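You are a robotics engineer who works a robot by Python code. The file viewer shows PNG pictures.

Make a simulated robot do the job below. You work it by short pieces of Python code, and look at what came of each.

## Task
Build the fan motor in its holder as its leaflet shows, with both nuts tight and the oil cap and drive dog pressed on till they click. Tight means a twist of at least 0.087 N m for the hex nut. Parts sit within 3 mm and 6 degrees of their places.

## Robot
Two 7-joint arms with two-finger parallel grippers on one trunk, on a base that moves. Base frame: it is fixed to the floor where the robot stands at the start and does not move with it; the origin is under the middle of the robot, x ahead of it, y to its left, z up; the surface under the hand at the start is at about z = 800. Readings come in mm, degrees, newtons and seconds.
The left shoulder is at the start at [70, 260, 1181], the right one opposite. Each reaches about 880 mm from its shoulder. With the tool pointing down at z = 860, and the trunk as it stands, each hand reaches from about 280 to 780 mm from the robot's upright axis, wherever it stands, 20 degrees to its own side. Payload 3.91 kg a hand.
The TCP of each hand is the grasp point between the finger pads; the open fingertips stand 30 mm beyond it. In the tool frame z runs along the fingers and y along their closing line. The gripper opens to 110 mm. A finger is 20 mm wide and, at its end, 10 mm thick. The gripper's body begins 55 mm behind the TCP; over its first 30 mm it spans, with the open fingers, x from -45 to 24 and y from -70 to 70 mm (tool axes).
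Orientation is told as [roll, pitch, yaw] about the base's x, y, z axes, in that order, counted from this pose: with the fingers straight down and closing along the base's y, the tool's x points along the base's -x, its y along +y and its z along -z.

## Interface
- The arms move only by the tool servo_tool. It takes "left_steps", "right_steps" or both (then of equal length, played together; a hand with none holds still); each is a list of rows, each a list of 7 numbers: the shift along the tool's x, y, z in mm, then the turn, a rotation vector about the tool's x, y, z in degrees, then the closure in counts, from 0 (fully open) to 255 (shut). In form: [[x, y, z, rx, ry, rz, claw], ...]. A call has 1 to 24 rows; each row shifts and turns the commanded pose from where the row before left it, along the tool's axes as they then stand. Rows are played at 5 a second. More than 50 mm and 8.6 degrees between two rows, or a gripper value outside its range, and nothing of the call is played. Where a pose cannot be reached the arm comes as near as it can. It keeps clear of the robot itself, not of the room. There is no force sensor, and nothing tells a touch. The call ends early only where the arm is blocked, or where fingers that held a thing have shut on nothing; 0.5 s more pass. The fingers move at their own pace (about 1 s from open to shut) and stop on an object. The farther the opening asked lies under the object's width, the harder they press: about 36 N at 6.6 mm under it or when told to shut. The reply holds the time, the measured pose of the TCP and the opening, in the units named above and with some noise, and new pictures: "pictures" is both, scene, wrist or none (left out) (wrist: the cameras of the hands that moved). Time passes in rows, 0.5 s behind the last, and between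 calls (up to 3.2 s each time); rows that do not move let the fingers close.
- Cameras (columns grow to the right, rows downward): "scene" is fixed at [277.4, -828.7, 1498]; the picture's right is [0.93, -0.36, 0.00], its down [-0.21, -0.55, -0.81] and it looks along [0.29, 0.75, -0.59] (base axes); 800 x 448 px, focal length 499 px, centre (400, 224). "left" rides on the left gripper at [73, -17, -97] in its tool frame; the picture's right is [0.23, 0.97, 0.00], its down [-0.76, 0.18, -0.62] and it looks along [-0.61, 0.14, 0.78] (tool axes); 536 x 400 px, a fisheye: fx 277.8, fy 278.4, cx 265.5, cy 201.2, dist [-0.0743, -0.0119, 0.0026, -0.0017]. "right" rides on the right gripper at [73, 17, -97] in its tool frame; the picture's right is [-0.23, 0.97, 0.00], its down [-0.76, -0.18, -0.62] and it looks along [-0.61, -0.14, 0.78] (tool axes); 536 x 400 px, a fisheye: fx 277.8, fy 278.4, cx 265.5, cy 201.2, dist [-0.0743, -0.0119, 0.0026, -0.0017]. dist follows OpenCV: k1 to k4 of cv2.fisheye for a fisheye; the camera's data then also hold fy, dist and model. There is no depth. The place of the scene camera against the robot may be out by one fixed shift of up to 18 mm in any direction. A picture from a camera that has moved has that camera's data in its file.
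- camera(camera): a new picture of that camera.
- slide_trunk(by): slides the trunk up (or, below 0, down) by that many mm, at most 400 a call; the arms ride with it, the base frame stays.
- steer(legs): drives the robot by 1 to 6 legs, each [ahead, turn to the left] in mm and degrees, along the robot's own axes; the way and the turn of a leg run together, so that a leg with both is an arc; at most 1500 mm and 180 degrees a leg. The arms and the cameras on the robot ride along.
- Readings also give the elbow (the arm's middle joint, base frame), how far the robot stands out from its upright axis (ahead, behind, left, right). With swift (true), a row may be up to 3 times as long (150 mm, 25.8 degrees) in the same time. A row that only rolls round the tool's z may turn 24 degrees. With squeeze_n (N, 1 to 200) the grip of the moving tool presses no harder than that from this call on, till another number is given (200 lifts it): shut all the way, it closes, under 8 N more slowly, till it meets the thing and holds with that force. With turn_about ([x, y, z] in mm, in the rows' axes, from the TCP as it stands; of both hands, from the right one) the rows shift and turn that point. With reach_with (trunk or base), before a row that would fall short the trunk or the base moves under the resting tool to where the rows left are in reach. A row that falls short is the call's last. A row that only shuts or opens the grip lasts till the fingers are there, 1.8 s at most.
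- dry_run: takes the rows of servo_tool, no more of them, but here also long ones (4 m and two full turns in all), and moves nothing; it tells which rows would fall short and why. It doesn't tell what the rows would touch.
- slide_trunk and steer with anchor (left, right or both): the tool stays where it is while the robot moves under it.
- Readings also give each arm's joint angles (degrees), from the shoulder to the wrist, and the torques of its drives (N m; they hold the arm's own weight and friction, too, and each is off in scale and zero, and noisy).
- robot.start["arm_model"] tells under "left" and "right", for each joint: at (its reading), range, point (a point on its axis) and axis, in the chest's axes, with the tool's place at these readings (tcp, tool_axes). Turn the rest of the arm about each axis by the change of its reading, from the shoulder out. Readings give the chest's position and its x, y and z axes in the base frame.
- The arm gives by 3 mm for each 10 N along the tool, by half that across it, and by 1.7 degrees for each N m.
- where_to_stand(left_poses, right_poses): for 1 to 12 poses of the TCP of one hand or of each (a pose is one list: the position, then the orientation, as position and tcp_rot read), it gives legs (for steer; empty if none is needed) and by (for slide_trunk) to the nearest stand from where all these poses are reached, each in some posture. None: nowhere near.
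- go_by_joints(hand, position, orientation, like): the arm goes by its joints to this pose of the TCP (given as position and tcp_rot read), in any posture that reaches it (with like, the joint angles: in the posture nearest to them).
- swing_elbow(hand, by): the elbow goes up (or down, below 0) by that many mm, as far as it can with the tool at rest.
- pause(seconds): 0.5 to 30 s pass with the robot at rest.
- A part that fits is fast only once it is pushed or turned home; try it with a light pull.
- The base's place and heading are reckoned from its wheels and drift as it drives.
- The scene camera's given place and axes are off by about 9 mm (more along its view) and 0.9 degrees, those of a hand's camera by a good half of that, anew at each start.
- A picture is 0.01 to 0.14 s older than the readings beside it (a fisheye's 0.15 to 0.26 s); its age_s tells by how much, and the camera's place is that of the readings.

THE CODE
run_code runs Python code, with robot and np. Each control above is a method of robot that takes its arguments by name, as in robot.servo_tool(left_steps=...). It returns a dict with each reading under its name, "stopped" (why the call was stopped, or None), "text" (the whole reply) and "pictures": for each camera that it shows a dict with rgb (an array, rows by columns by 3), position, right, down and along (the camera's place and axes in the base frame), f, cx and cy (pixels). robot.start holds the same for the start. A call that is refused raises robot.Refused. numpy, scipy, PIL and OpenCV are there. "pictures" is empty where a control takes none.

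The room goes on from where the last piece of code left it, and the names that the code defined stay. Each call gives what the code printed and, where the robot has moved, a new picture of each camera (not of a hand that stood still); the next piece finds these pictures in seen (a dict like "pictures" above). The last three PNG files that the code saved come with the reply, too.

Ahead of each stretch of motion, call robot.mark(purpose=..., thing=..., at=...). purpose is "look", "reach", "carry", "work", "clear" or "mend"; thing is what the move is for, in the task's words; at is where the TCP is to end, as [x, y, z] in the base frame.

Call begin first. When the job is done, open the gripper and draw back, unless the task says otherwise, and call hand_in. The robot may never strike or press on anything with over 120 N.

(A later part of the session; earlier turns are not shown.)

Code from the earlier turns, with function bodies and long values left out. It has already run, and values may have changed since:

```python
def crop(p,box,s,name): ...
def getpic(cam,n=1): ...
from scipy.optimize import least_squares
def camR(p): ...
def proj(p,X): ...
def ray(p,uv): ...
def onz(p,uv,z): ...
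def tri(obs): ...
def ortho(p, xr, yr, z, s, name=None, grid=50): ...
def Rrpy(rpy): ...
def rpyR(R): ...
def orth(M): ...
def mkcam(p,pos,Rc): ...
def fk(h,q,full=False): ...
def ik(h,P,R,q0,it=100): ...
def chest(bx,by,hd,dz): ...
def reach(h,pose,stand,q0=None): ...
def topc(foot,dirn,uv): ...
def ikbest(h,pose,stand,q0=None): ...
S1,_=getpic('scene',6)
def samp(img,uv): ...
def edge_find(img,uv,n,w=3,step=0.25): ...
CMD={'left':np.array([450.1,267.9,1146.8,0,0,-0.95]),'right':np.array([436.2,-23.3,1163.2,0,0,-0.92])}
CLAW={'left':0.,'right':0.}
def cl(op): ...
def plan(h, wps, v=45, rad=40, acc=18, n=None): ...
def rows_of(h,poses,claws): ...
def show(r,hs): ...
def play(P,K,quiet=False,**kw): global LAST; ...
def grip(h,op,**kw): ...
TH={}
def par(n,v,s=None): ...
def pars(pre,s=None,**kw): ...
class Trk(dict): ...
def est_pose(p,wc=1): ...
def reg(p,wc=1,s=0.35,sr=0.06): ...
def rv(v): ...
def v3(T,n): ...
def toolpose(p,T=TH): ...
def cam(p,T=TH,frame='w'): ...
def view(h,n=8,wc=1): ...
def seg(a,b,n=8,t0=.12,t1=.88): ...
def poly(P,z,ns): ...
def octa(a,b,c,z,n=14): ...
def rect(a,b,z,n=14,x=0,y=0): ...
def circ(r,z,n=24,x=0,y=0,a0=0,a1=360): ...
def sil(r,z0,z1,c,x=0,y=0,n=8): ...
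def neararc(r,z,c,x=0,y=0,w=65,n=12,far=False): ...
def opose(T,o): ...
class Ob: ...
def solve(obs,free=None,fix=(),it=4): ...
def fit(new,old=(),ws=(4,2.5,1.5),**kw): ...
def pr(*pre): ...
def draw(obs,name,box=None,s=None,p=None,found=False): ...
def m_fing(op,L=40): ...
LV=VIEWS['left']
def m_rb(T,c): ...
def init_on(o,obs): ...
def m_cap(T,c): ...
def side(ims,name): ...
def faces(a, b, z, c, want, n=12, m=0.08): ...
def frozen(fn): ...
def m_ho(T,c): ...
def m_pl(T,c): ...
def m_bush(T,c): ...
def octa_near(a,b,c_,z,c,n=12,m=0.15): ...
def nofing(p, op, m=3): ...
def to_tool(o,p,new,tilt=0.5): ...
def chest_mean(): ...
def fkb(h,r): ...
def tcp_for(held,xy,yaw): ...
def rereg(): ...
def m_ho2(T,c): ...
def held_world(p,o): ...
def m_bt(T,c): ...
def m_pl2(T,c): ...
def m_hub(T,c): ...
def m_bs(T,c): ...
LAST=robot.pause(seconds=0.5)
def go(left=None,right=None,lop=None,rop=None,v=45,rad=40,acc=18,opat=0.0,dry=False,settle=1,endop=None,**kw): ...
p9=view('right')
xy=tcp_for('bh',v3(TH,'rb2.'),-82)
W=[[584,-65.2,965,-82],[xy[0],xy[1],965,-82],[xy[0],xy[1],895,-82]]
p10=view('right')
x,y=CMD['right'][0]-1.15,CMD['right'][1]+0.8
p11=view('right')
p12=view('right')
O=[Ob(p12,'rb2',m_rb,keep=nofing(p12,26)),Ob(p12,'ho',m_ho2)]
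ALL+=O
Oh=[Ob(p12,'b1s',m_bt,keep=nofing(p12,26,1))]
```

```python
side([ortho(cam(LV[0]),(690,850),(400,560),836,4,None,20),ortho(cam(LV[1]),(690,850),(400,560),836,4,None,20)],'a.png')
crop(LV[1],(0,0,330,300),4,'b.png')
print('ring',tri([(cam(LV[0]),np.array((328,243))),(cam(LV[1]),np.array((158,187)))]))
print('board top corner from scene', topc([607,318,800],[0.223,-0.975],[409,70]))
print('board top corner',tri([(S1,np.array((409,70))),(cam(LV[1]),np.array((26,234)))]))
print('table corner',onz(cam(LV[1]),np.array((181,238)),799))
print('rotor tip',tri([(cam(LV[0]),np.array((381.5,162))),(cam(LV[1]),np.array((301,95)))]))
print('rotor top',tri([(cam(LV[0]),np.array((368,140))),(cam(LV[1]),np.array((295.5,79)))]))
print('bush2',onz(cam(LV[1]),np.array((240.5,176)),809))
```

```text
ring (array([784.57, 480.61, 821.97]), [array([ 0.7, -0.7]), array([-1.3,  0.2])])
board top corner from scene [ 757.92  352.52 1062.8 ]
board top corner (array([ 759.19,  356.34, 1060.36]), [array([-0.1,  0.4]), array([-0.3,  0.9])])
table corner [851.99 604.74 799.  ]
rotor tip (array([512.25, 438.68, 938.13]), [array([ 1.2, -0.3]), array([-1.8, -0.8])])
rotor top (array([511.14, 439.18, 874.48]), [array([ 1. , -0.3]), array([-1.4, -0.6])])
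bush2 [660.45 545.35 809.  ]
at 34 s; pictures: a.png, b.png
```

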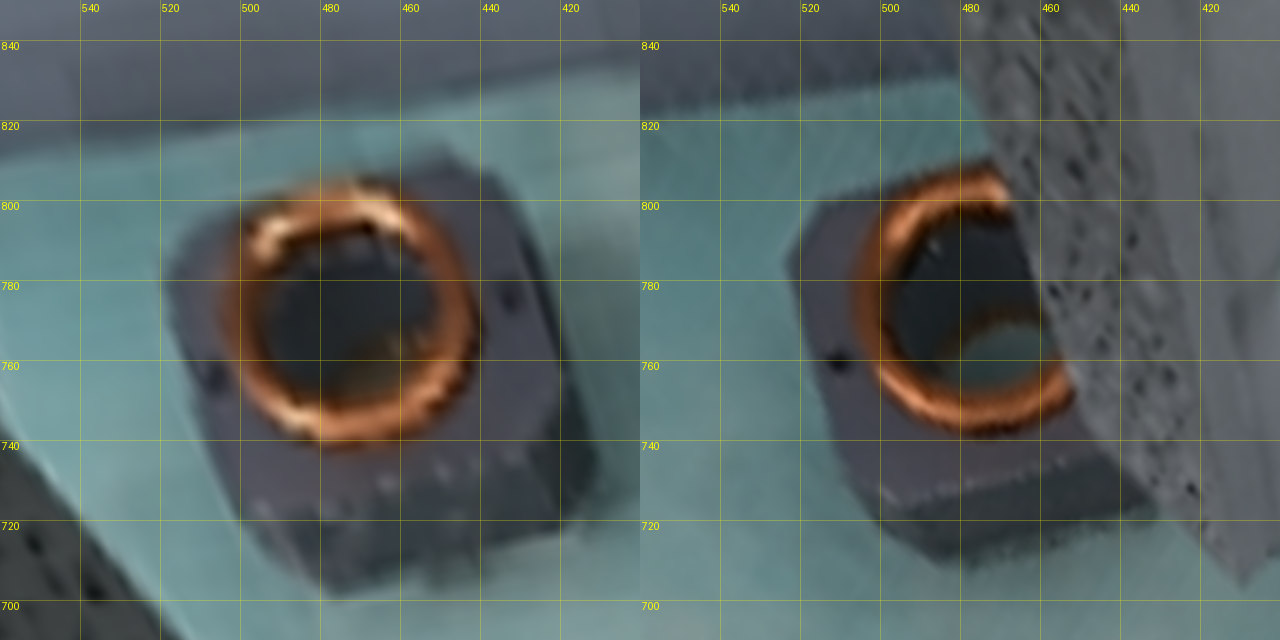

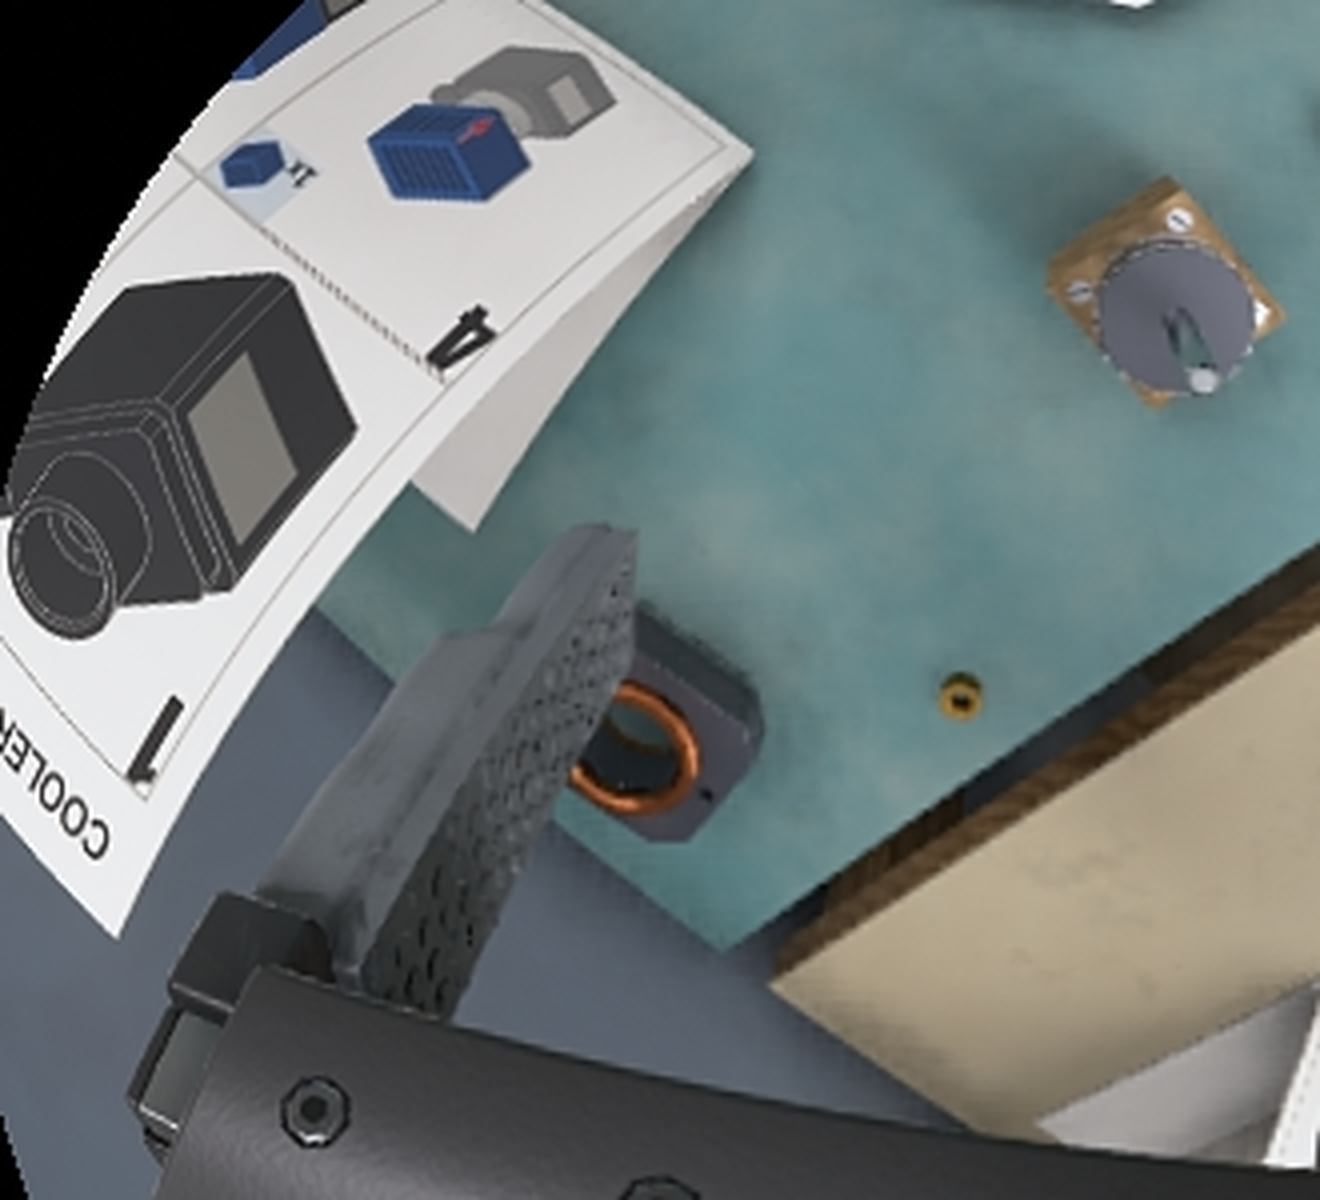

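```python
WR=[[x,y,985,-82],[500,-180,985,-82],[503,-185,930,-82]]
WL=[[720,505,1040,105],[774,474,960,105],[774,474,900,105]]
go(right=WR,left=WL,dry=True)
robot.mark(purpose="reach",thing="stator",at=[774,474,838])
go(right=WR,left=WL,rad={'right':[30,50,0],'left':[70,30,0]},acc=12,lop=102,settle=2)
pl=view('left'); prn=view('right')
crop(pl,(130,0,400,250),4,'a.png'); ortho(cam(prn),(460,540),(-240,-120),810,10,'b.png',10)
```

```text
14 every row is in reach
left cmd [774. 474. 900.   0.   0. 105.] read [772.8, 472.3, 900.3] [0.0, -0.1, 105.1] fk [773.11 473.81 901.63] op 101.9 
   q [98.4, 16.9, -132.1, 43.1, -66.7, 33.7, -133.7] tq [27.11, -0.24, 3.44, -6.42, -0.18, -0.14, 0.06]
right cmd [ 503. -185.  930.    0.    0.  -82.] read [502.6, -185.9, 930.7] [0.1, 0.1, -82.0] fk [ 502.68 -185.35  931.  ] op 25.7 
   q [113.0, 47.6, -120.9, 127.4, -69.9, 4.0, -112.6] tq [16.71, -4.1, 7.69, 0.48, 0.12, 0.04, -0.09]
   t 37.8 stopped None chest [85.6, 140.1, 1181.9] [-691.0, 249.0]
at 38 s; pictures: scene, right, left, a.png, b.png
```

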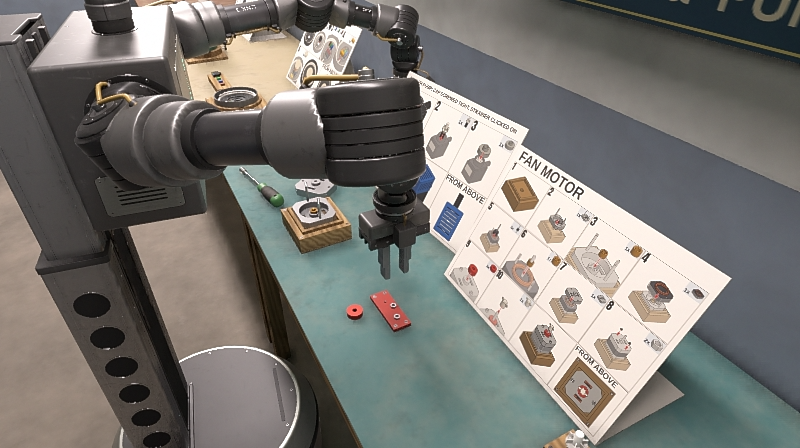

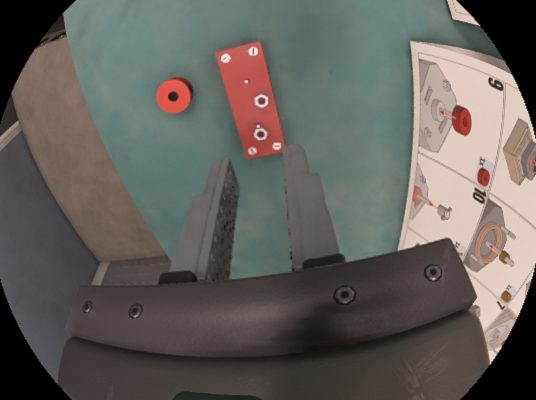

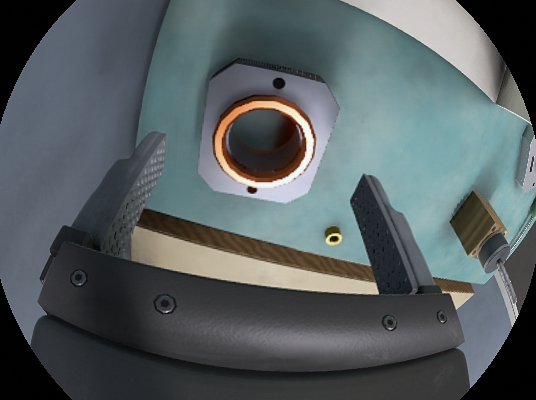

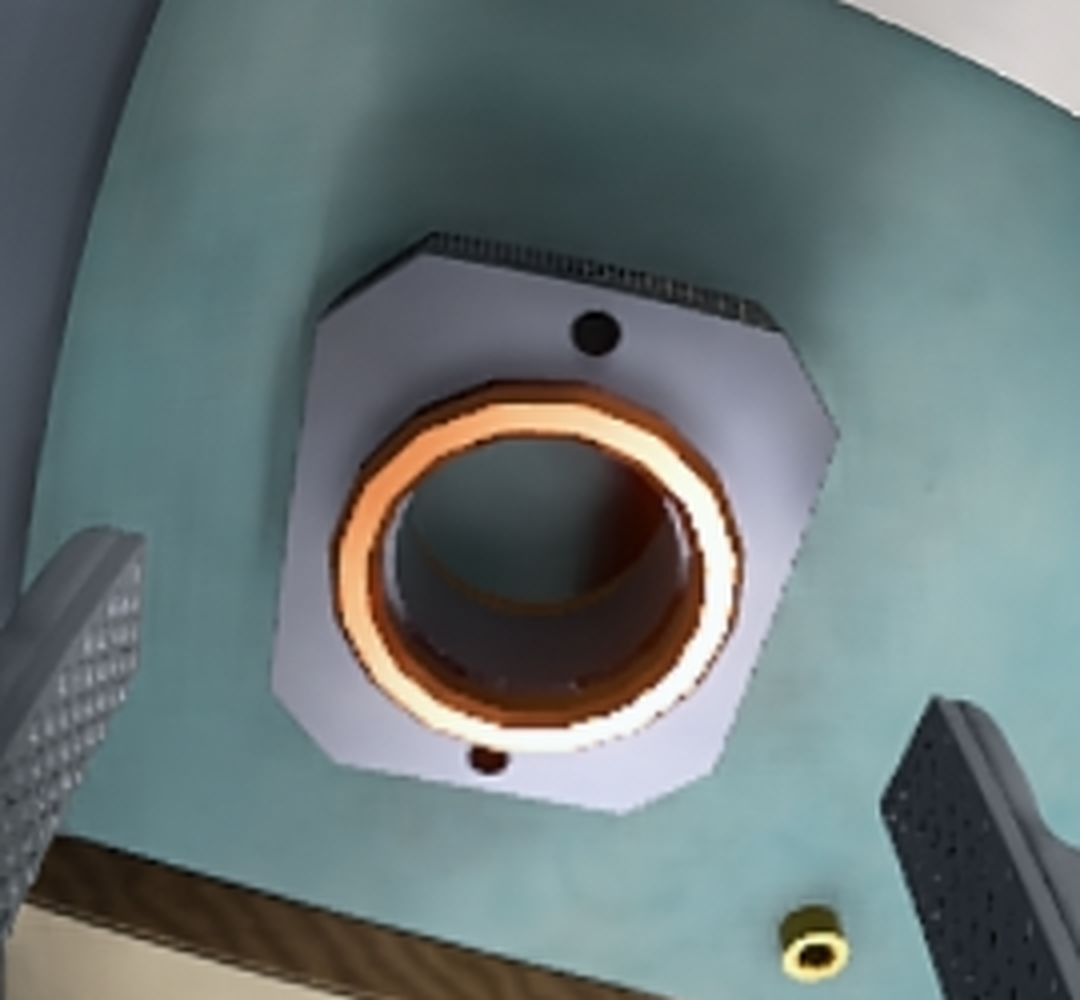

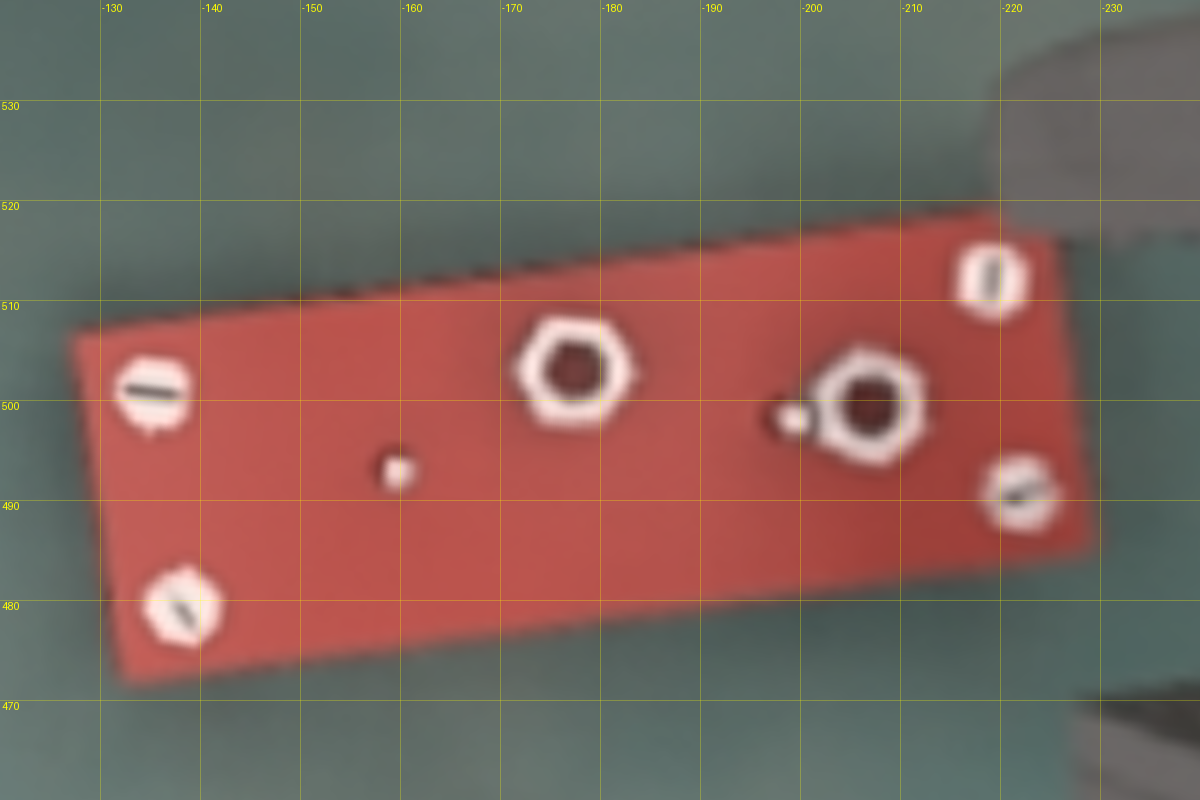

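```python
pars('S.',1,a=46.07,b=40.1,c=13.15,st=38.5,hr=3.8); pars('S.',0.1,a=46.05,b=40.05)
def m_st(T,c): return np.vstack([octa(T['S.a'],T['S.b'],T['S.c'],0),circ(T['S.hr'],0,10,x=-T['S.st'])])
pars('st.',x=774,y=473,z=829,a=105)
cs=np.array([(421,252),(317,325),(272,692),(336,763),(624,813),(715,772),(840,435),(781,331)])/4+np.array([130,0])-.5
def corners(a=46,b=40,c=13): return np.array([(-a,-b+c,0),(-a+c,-b,0),(a-c,-b,0),(a,-b+c,0),(a,b-c,0),(a-c,b,0),(-a+c,b,0),(-a,b-c,0)])
o=least_squares(lambda q:(proj(cam(pl),corners()@rv([0,0,q[3]]).T+q[:3])-cs).ravel(),[774,473,829,105]); print(o.x,o.fun)
pars('st.',x=o.x[0],y=o.x[1],z=o.x[2],a=o.x[3])
init_on('b2',[(LV[1],(240.3,175.3)),(pl,(333.3,238.8))])
pars('ro.',x=511,y=439,z=874.5); pars('Q.',3,r=21.5,sr=4,sh=64,h=22)
def m_ro(T,c): return np.vstack([neararc(T['Q.r'],0,c,far=True,w=100,n=24)])
O=[Ob(pl,'st',m_st),Ob(LV[1],'st',m_st,keep=nofing(LV[1],110),gmin=4),Ob(LV[0],'st',m_st,gmin=4),Ob(pl,'b2',m_bt),Ob(LV[1],'b2',m_bt),Ob(pl,None,m_fing(101.9),'t',sig=.5)]
fit(O,ALL,ws=(3,2,1.5)); ALL+=O; pr('left','st.','S.','b2',pl['id'])
side([draw([o],None,s=5) for o in O[:3]],'a.png')
print('rotor tip',tri([(cam(LV[0]),np.array((381.5,162))),(cam(LV[1]),np.array((300.4,94.7)))]))
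print('rotor top',tri([(cam(LV[0]),np.array((368,140))),(cam(LV[1]),np.array((294,79)))]))
```

```text
[771.77 477.61 829.93 105.5 ] [-0.54  0.53 -0.14 -0.49 -0.42 -0.46 -0.2  -0.24  0.89  0.15  0.26 -0.32 -0.4  -0.22  0.59  0.97]
b2 [660.68 545.33 808.  ] [array([0.1, 0.4]), array([ 0.4, -0.6])]
rms [('L2', 'st', 80, 0.24), ('L1', 'st', 36, 0.34), ('L0', 'st', 56, 0.33), ('L2', 'b2', 35, 0.26), ('L1', 'b2', 24, 0.35), ('L2', None, 91, 0.25)]
left.cx=70.23(0.14) left.cy=-16.12(0.18) left.cz=-87.31(0.20) left.rx=-0.03(0.05) left.ry=0.08(0.07) left.rz=-0.03(0.06) left.f=-0.26(0.11)
st.x=771.57(0.32) st.y=477.22(0.34) st.z=829.15(0.43) st.a=105.37(0.14)
S.a=46.13(0.07) S.b=40.00(0.07) S.c=13.03(0.14) S.st=39.01(0.14) S.hr=3.57(0.08)
b2.x=658.30(0.38) b2.y=545.80(0.40) b2.z=806.50(0.56)
L2.dx=0.07(0.32) L2.dy=-0.51(0.31) L2.dz=-0.08(0.33) L2.rx=-0.03(0.06) L2.ry=-0.00(0.06) L2.rz=-0.02(0.06)
rotor tip (array([510.87, 438.66, 939.79]), [array([ 0.6, -0.1]), array([-0.9, -0.4])])
rotor top (array([510.03, 439.51, 875.63]), [array([ 0.2, -0.1]), array([-0.3, -0.1])])
at 38 s; pictures: a.png
```

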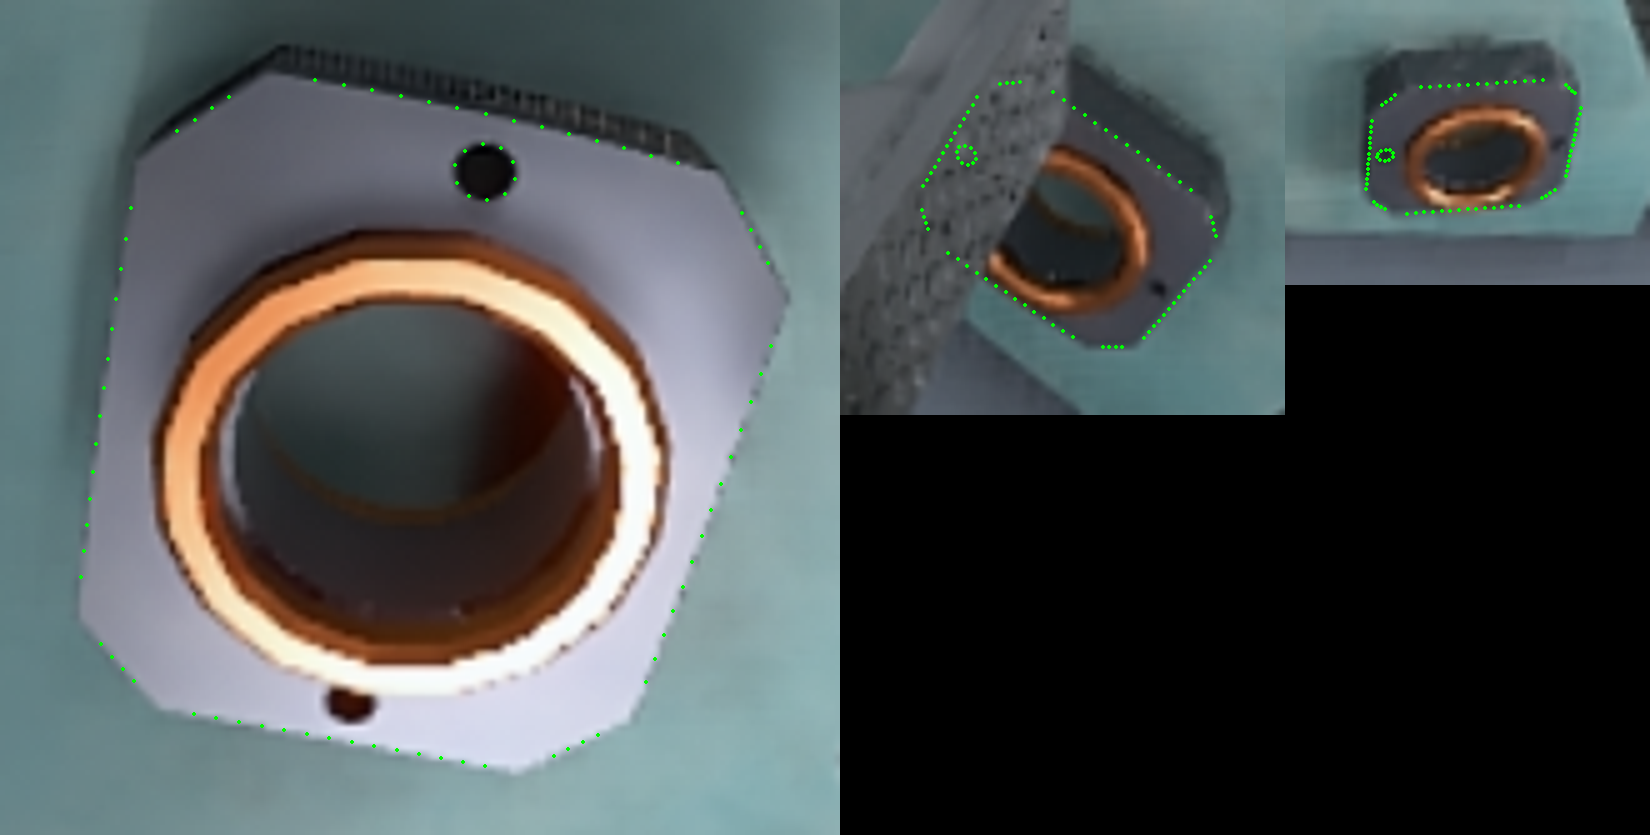

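```python
robot.mark(purpose="reach",thing="stator",at=[772,477.8,841])
go(left=[[772,477.8,875,105.3],[772,477.8,841,105.3]],v=25,rad=15,acc=10,settle=0,quiet=True)
grip('left',0)
pl2=view('left')
to_tool('st',pl2,'sth',1); Oh=[Ob(pl2,'sth',m_st,'t',keep=nofing(pl2,80))]; fit(Oh,free=['sth'],ws=(6,3,1.5)); pr('sth'); print(held_world(pl2,'sth'))
pars('S.',3,h=24)
Ob_=[Ob(pl2,'sth',frozen(lambda T,c:octa_near(T['S.a'],T['S.b'],T['S.c'],-T['S.h'],c)),'t')]; fit(Ob_,free=['S.h']); pr('S.')
draw(Oh+Ob_,'a.png')
```

```text
left cmd [772.  477.8 841.    0.    0.  105.3] read [772.4, 477.4, 841.3] [0.0, -0.2, 105.1] fk [772.24 477.97 842.12] op 79.9 
   q [91.9, 15.9, -133.2, 38.9, -61.6, 33.0, -133.1] tq [26.62, 0.23, 2.73, -5.83, 0.12, -0.52, 0.14]
   t 40.4 stopped None chest [85.5, 140.0, 1181.9] [-691.0, 249.0]
rms [('L3', 'sth', 63, 0.35)]
sth.x=0.70(0.06) sth.y=0.53(0.07) sth.z=-11.35(0.14) sth.a=0.61(0.10) sth.tx=-0.14(0.18) sth.ty=0.25(0.14)
(array([771.62, 478.36, 830.31]), np.float64(105.75596331617149), array([-0., -0.,  1.]))
rms [('L3', 'sth', 12, 0.3)]
S.a=46.13(0.07) S.b=40.00(0.07) S.c=13.03(0.14) S.st=39.01(0.14) S.hr=3.57(0.08) S.h=23.89(0.29)
at 40 s; pictures: scene, left, a.png
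```

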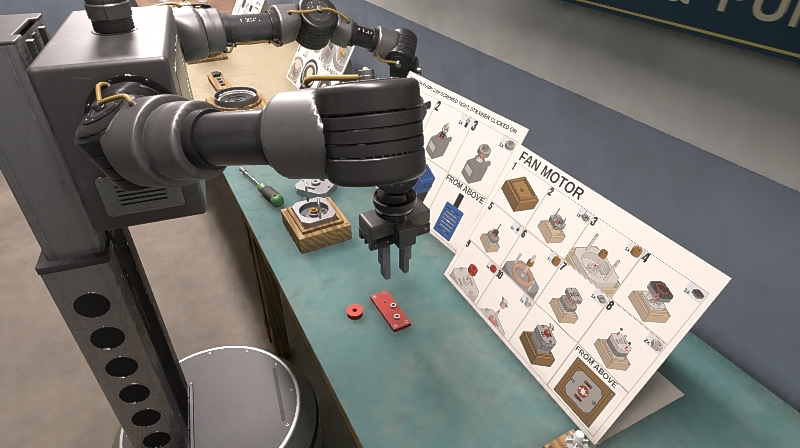

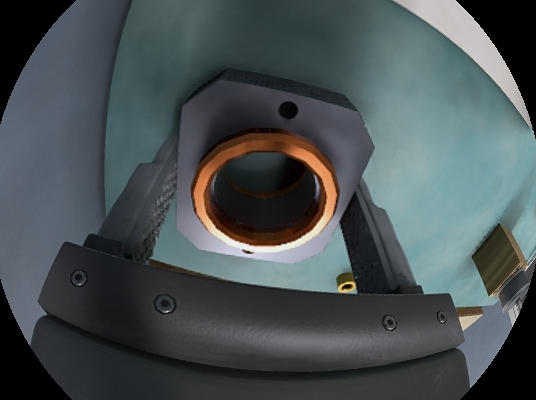

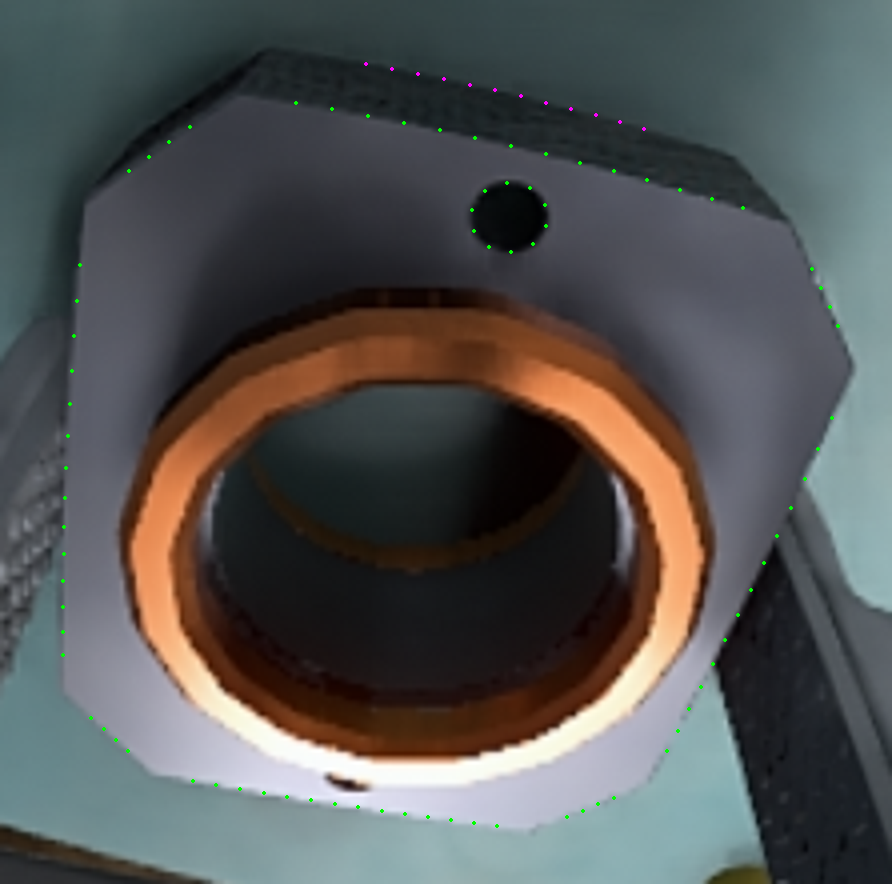

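```python
pars('left.o',1.0,x=0,y=0,z=0); pars('right.o',0.001,x=0,y=0,z=0)
def toolpose(p,T=TH): return p['P']+v3(T,p['id']+'.d')+(v3(T,'left.o') if p['hand']=='left' else 0),rv(v3(T,p['id']+'.r'))@p['R']
yaw=TH['rb2.a']-0.4; xy=tcp_for('sth',v3(TH,'rb2.'),yaw); print(yaw,xy)
W=[[772,480,1005,105.3],[590,470,1010,103],[xy[0],xy[1],995,yaw],[xy[0],xy[1],956,yaw]]
go(left=W,dry=True)
robot.mark(purpose="carry",thing="stator onto the rear bell's studs",at=[xy[0],xy[1],892])
go(left=W,rad=[80,80,30,0],acc=10,settle=2)
pl3=view('left')
Oh=[Ob(pl3,'sth',m_st,'t',keep=nofing(pl3,80))]; fit(Oh,free=['sth'],ws=(6,3,1.5)); pr('sth'); print(held_world(pl3,'sth'))
def flip(fn):
    M=np.array([-1,-1,1,-1,-1,1]); return lambda T,c: fn(T,c*M[:3])*M
def mirror(fn):
    M=np.array([-1,1,1,-1,1,1]); return lambda T,c: fn(T,c*M[:3])*M
draw(Oh+[Ob(pl3,'ho',mirror(m_ho2)),Ob(pl3,'rb2',m_rb)],'a.png')
```

```text
97.42654840527901 [423.22 122.92]
19 every row is in reach
left cmd [423.22 122.92 956.     0.     0.    97.43] read [421.8, 121.6, 956.9] [0.0, -0.1, 97.6] fk [422.04 121.58 957.61] op 79.9 
   q [113.8, -6.5, -105.5, 122.6, -62.2, 10.6, -43.0] tq [20.83, 4.39, 7.71, -3.34, -0.2, 0.11, 0.03]
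   t 45.1 stopped None chest [86.2, 139.7, 1182.5] [-691.0, 249.0]
rms [('L4', 'sth', 64, 0.21)]
sth.x=0.38(0.06) sth.y=0.13(0.06) sth.z=-10.79(0.13) sth.a=0.42(0.09) sth.tx=0.26(0.17) sth.ty=0.74(0.13)
(array([422.35, 122.37, 945.86]), np.float64(97.9900973307227), array([0.  , 0.01, 1.  ]))
at 45 s; pictures: scene, left, a.png
```

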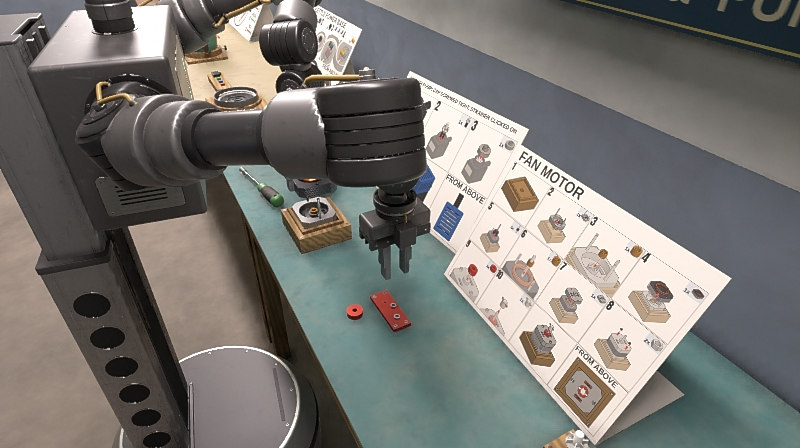

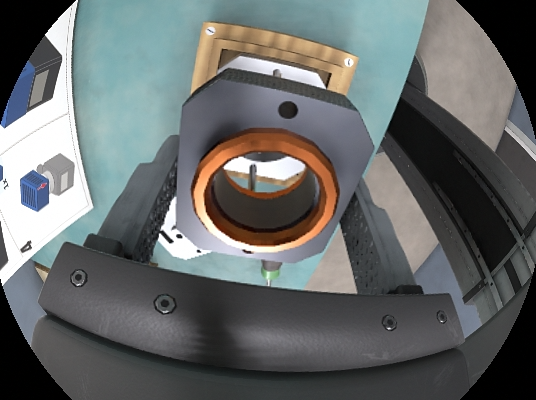

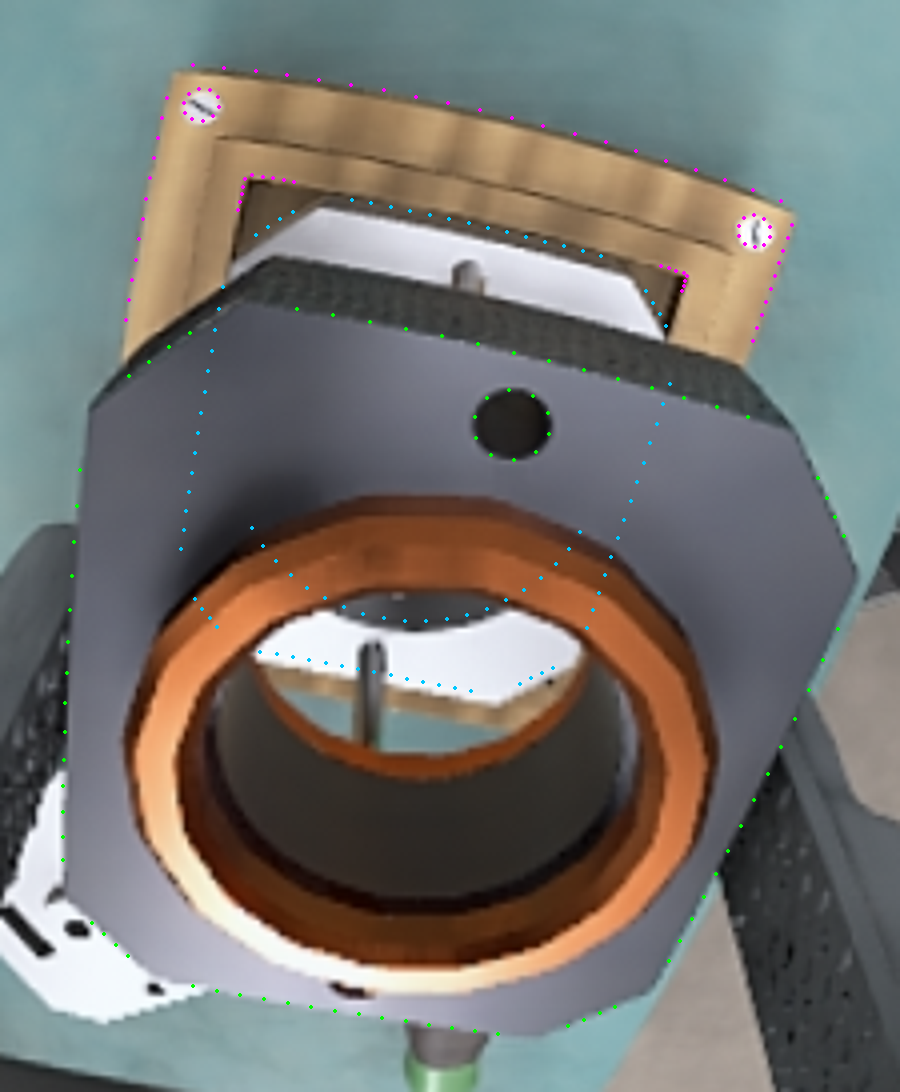

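```python
for o in ALL:
    T=Trk(TH); o.uv(T); o.used=sorted(T.used)
def m_rb_part(T,c):
    a,b,k=T['B.a'],T['B.b'],T['B.c']
    return np.vstack([seg([-a,-b+k,0],[-a,b-k,0],16,.05,.95),seg([-a,-b+k,0],[-a+k,-b,0],8,.15,.8),seg([-a,b-k,0],[-a+k,b,0],6,.15,.55),seg([a,-20,0],[a,-7,0],6),seg([a,6,0],[a,b-k,0],8),seg([a,b-k,0],[a-k,b,0],6,.15,.8),circ(T['B.r'],0,10,a0=-22,a1=22)])
def m_ho3(T,c):
    a,b=T['H.a'],T['H.b']; pa,pb,hh=T['H.pa'],T['H.pb'],T['H.h']
    return np.vstack([seg([-a,-b,0],[-25,-b,0],10),seg([-a,b,0],[-40,b,0],8)]+[circ(T['H.sr'],0.3,10,-T['H.sa'],y*T['H.sb']) for y in (-1,1)]+[seg([-pa,-pb,hh],[-pa,-pb+10,hh],5),seg([-pa,pb,hh],[-pa,pb-6,hh],4),seg([-pa,-pb,hh],[-pa+8,-pb,hh],5),seg([-pa,pb,hh],[-pa+6,pb,hh],4)])
O=[Ob(pl3,'rb2',m_rb_part),Ob(pl3,'ho',m_ho3)]
fit(O,ALL,ws=(3.5,2,1.5)); pr('left','rb2','ho',pl3['id']); print(held_world(pl3,'sth'))
pars('rb3.',x=TH['rb2.x'],y=TH['rb2.y'],a=TH['rb2.a']); par('rb3.z',TH['rb2.z'],1.0)
O3=[Ob(pl3,'rb3',m_rb_part)]; fit(O3,free=['rb3']); pr('rb3')
draw(O+O3,'a.png')
```

```text
rms [('L4', 'rb2', 60, 0.22), ('L4', 'ho', 54, 0.29)]
left.cx=70.29(0.14) left.cy=-16.05(0.16) left.cz=-87.40(0.20) left.rx=-0.04(0.05) left.ry=0.10(0.07) left.rz=0.02(0.06) left.f=-0.17(0.12) left.ox=0.43(0.33) left.oy=-1.73(0.33) left.oz=0.07(0.39)
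rb2.x=422.58(0.15) rb2.y=123.83(0.16) rb2.z=857.46(0.23) rb2.a=97.86(0.08)
ho.x=423.38(0.15) ho.y=123.22(0.16) ho.z=837.90(0.36) ho.a=97.78(0.05)
L4.dx=0.23(0.29) L4.dy=0.11(0.29) L4.dz=-0.21(0.31) L4.rx=-0.00(0.06) L4.ry=0.00(0.06) L4.rz=-0.02(0.05)
(array([423.01, 120.75, 945.71]), np.float64(97.97068704018544), array([0.  , 0.01, 1.  ]))
rms [('L4', 'rb3', 60, 0.17)]
rb3.x=422.47(0.11) rb3.y=123.81(0.07) rb3.a=97.94(0.23) rb3.z=857.53(0.18)
at 45 s; pictures: a.png
```

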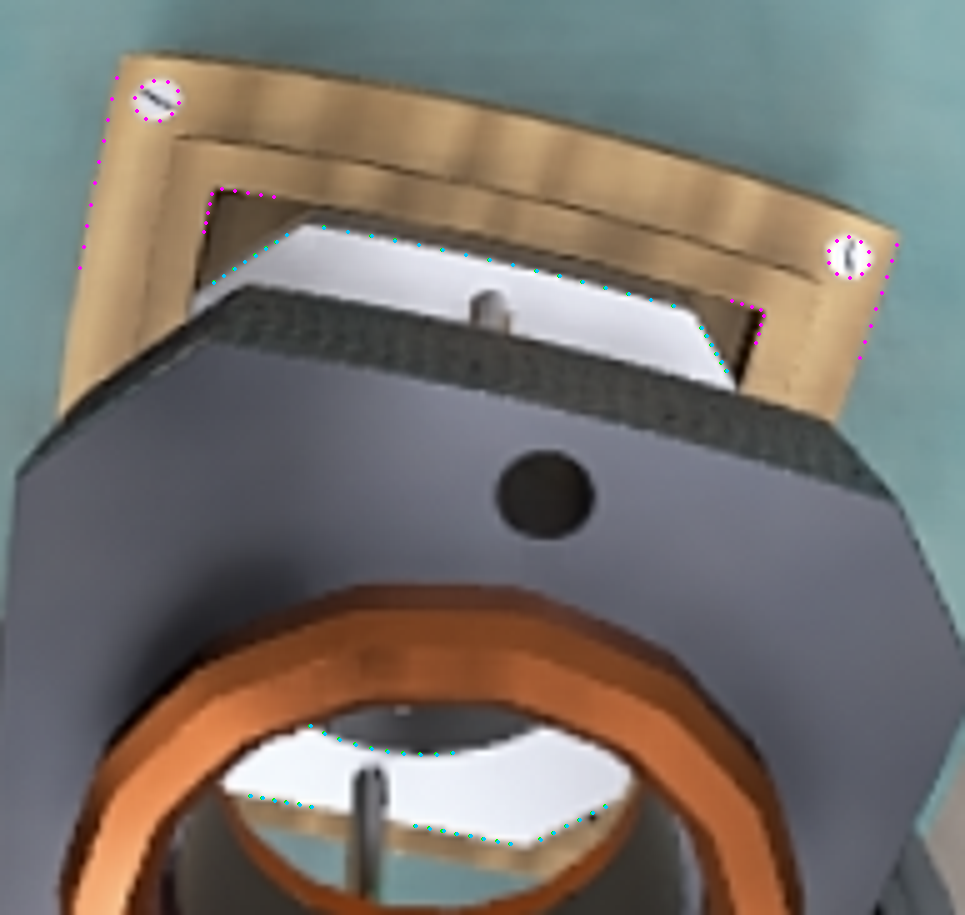

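```python
ALL+=O
x,y,yaw=CMD['left'][0]-0.5,CMD['left'][1]+3.0,CMD['left'][5]-0.1
go(left=[[x,y,947,yaw]],v=5,acc=4,settle=2)
pl4=view('left')
Oh=[Ob(pl4,'sth',m_st,'t',keep=nofing(pl4,80))]; fit(Oh,free=['sth'],ws=(2,1.5)); pr('sth')
O=[Ob(pl4,'rb2',m_rb_part),Ob(pl4,'ho',m_ho3)]
fit(O,ALL,ws=(3.5,2,1.5)); pr('left','rb2',pl4['id']); print(held_world(pl4,'sth'))
draw(O+Oh,'a.png')
```

```text
left cmd [422.72 125.92 947.     0.     0.    97.33] read [421.8, 126.3, 946.7] [0.0, 0.0, 97.6] fk [422.76 126.55 947.71] op 79.9 
   q [112.6, -6.3, -106.6, 123.1, -62.2, 8.9, -43.2] tq [19.92, 3.45, 7.67, -3.6, -0.13, -0.03, 0.04]
   t 46.8 stopped None chest [86.2, 139.9, 1182.5] [-691.0, 249.0]
rms [('L5', 'sth', 65, 0.2)]
sth.x=0.33(0.06) sth.y=0.14(0.06) sth.z=-10.78(0.12) sth.a=0.35(0.09) sth.tx=0.29(0.16) sth.ty=0.77(0.12)
rms [('L5', 'rb2', 58, 0.16), ('L5', 'ho', 56, 0.18)]
left.cx=70.25(0.14) left.cy=-16.02(0.16) left.cz=-87.33(0.20) left.rx=-0.04(0.05) left.ry=0.10(0.07) left.rz=0.04(0.05) left.f=-0.22(0.11) left.ox=0.73(0.27) left.oy=-1.71(0.30) left.oz=-0.29(0.32)
rb2.x=422.56(0.15) rb2.y=123.84(0.15) rb2.z=857.47(0.23) rb2.a=97.86(0.08)
L5.dx=0.38(0.24) L5.dy=0.02(0.23) L5.dz=-0.35(0.25) L5.rx=0.00(0.06) L5.ry=-0.01(0.06) L5.rz=-0.02(0.05)
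(array([423.45, 124.9 , 935.9 ]), np.float64(97.88966577587776), array([0.  , 0.01, 1.  ]))
at 47 s; pictures: scene, left, a.png
```

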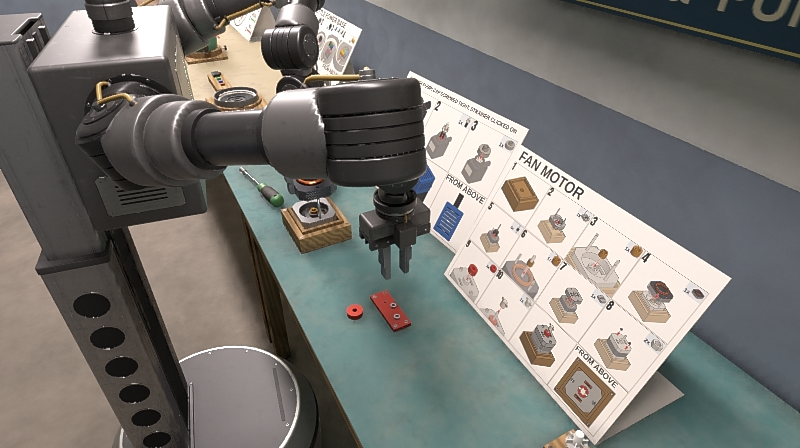

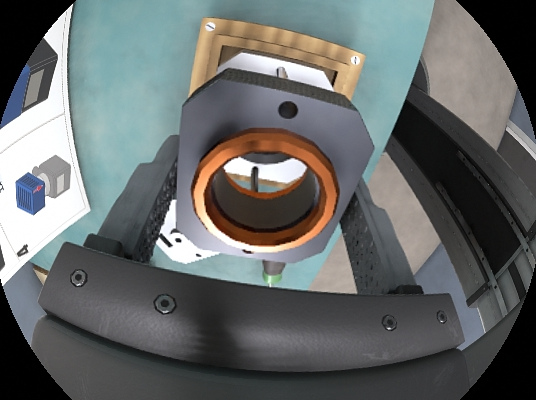

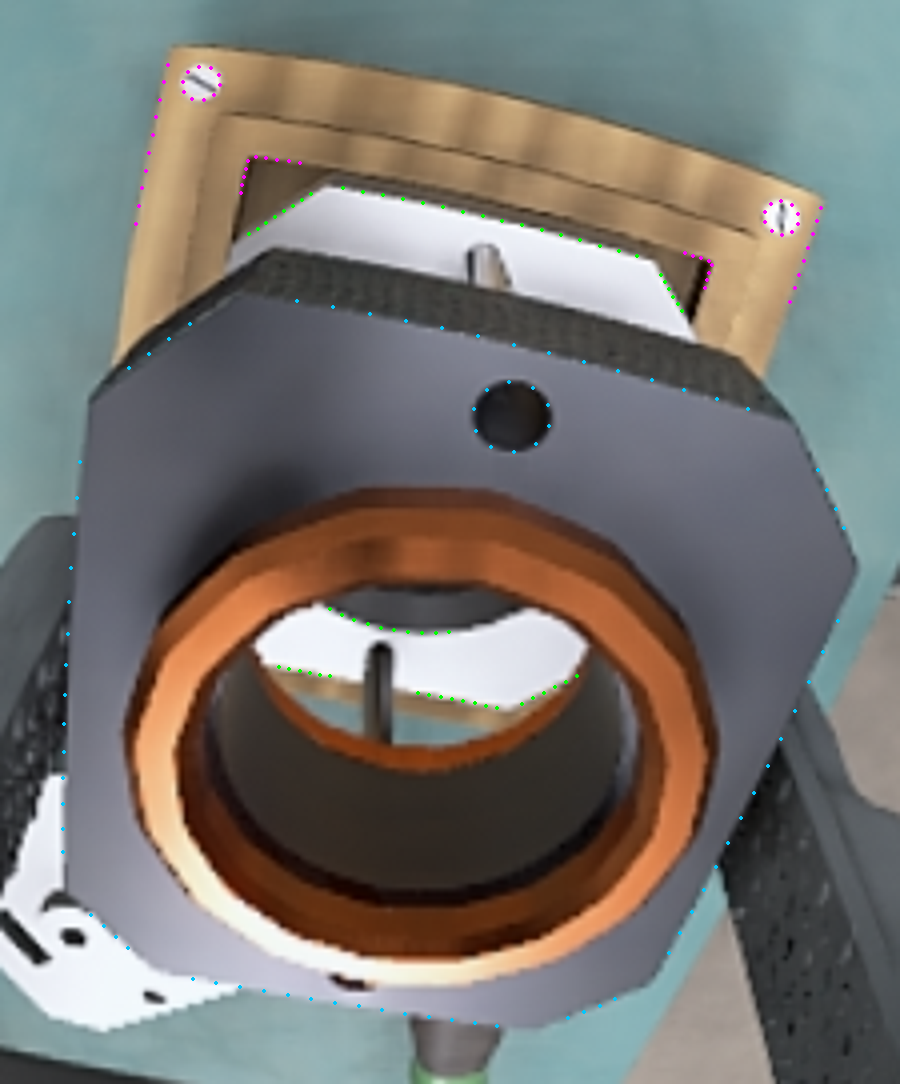

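```python
ALL+=O
def zerr(h,r=None):
    r=r or LAST; return (r[h+'_position'][2]+fkb(h,r)[0][2])/2-CMD[h][2]
x,y=x-0.7,y-0.6
go(left=[[x,y,945.8,yaw],[x,y,938,yaw]],v=3,rad=1,acc=3,settle=0)
print(zerr('left'))
if zerr('left')<1.8:
    go(left=[[x,y,891.5,yaw]],v=8,acc=3,settle=1); print(zerr('left'))
pl5=view('left',wc=0); pl5['wc']=0
Oh=[Ob(pl5,'sth',m_st,'t',keep=nofing(pl5,80))]; fit(Oh,free=['sth'],ws=(4,2,1.5)); pr('sth')
O=[Ob(pl5,'ho',m_ho3)]
fit(O,ALL,ws=(3.5,2,1.5)); pr('left','rb2',pl5['id']); print(held_world(pl5,'sth'))
draw(O+Oh,'a.png')
```

```text
left cmd [422.02 125.32 938.     0.     0.    97.33] read [423.8, 124.2, 938.2] [0.1, -0.1, 97.6] fk [422.8  125.13 939.14] op 79.9 
   q [111.5, -6.8, -107.4, 122.6, -62.1, 7.8, -43.5] tq [19.84, 4.39, 7.24, -3.19, -0.15, 0.08, -0.04]
   t 47.9 stopped None chest [86.2, 139.8, 1182.5] [-691.0, 249.0]
0.6702144324451638
left cmd [422.02 125.32 891.5    0.     0.    97.33] read [422.3, 125.8, 893.0] [0.0, -0.1, 97.7] fk [422.21 125.13 893.17] op 79.9 
   q [105.6, -8.5, -111.9, 120.6, -61.6, 1.7, -45.0] tq [21.22, 2.06, 7.57, -1.61, -0.21, 0.25, 0.0]
   t 50.0 stopped None chest [86.2, 139.8, 1182.5] [-691.0, 249.0]
1.5842107015155307
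rms [('L6', 'sth', 61, 0.24)]
sth.x=0.34(0.06) sth.y=0.19(0.07) sth.z=-10.75(0.13) sth.a=0.39(0.10) sth.tx=0.12(0.17) sth.ty=0.74(0.13)
rms [('L6', 'ho', 54, 0.18)]
left.cx=70.20(0.13) left.cy=-16.02(0.15) left.cz=-87.44(0.19) left.rx=-0.05(0.05) left.ry=0.16(0.06) left.rz=0.05(0.05) left.f=-0.18(0.11) left.ox=0.93(0.25) left.oy=-1.71(0.27) left.oz=0.28(0.28)
rb2.x=422.56(0.15) rb2.y=123.82(0.15) rb2.z=857.42(0.23) rb2.a=97.87(0.08)
L6.dx=0.43(0.20) L6.dy=0.01(0.21) L6.dz=0.89(0.23) L6.rx=-0.02(0.06) L6.ry=-0.00(0.06) L6.rz=-0.02(0.05)
(array([423.67, 123.92, 883.53]), np.float64(98.02485361924711), array([0.  , 0.01, 1.  ]))
at 50 s; pictures: scene, left, a.png
```

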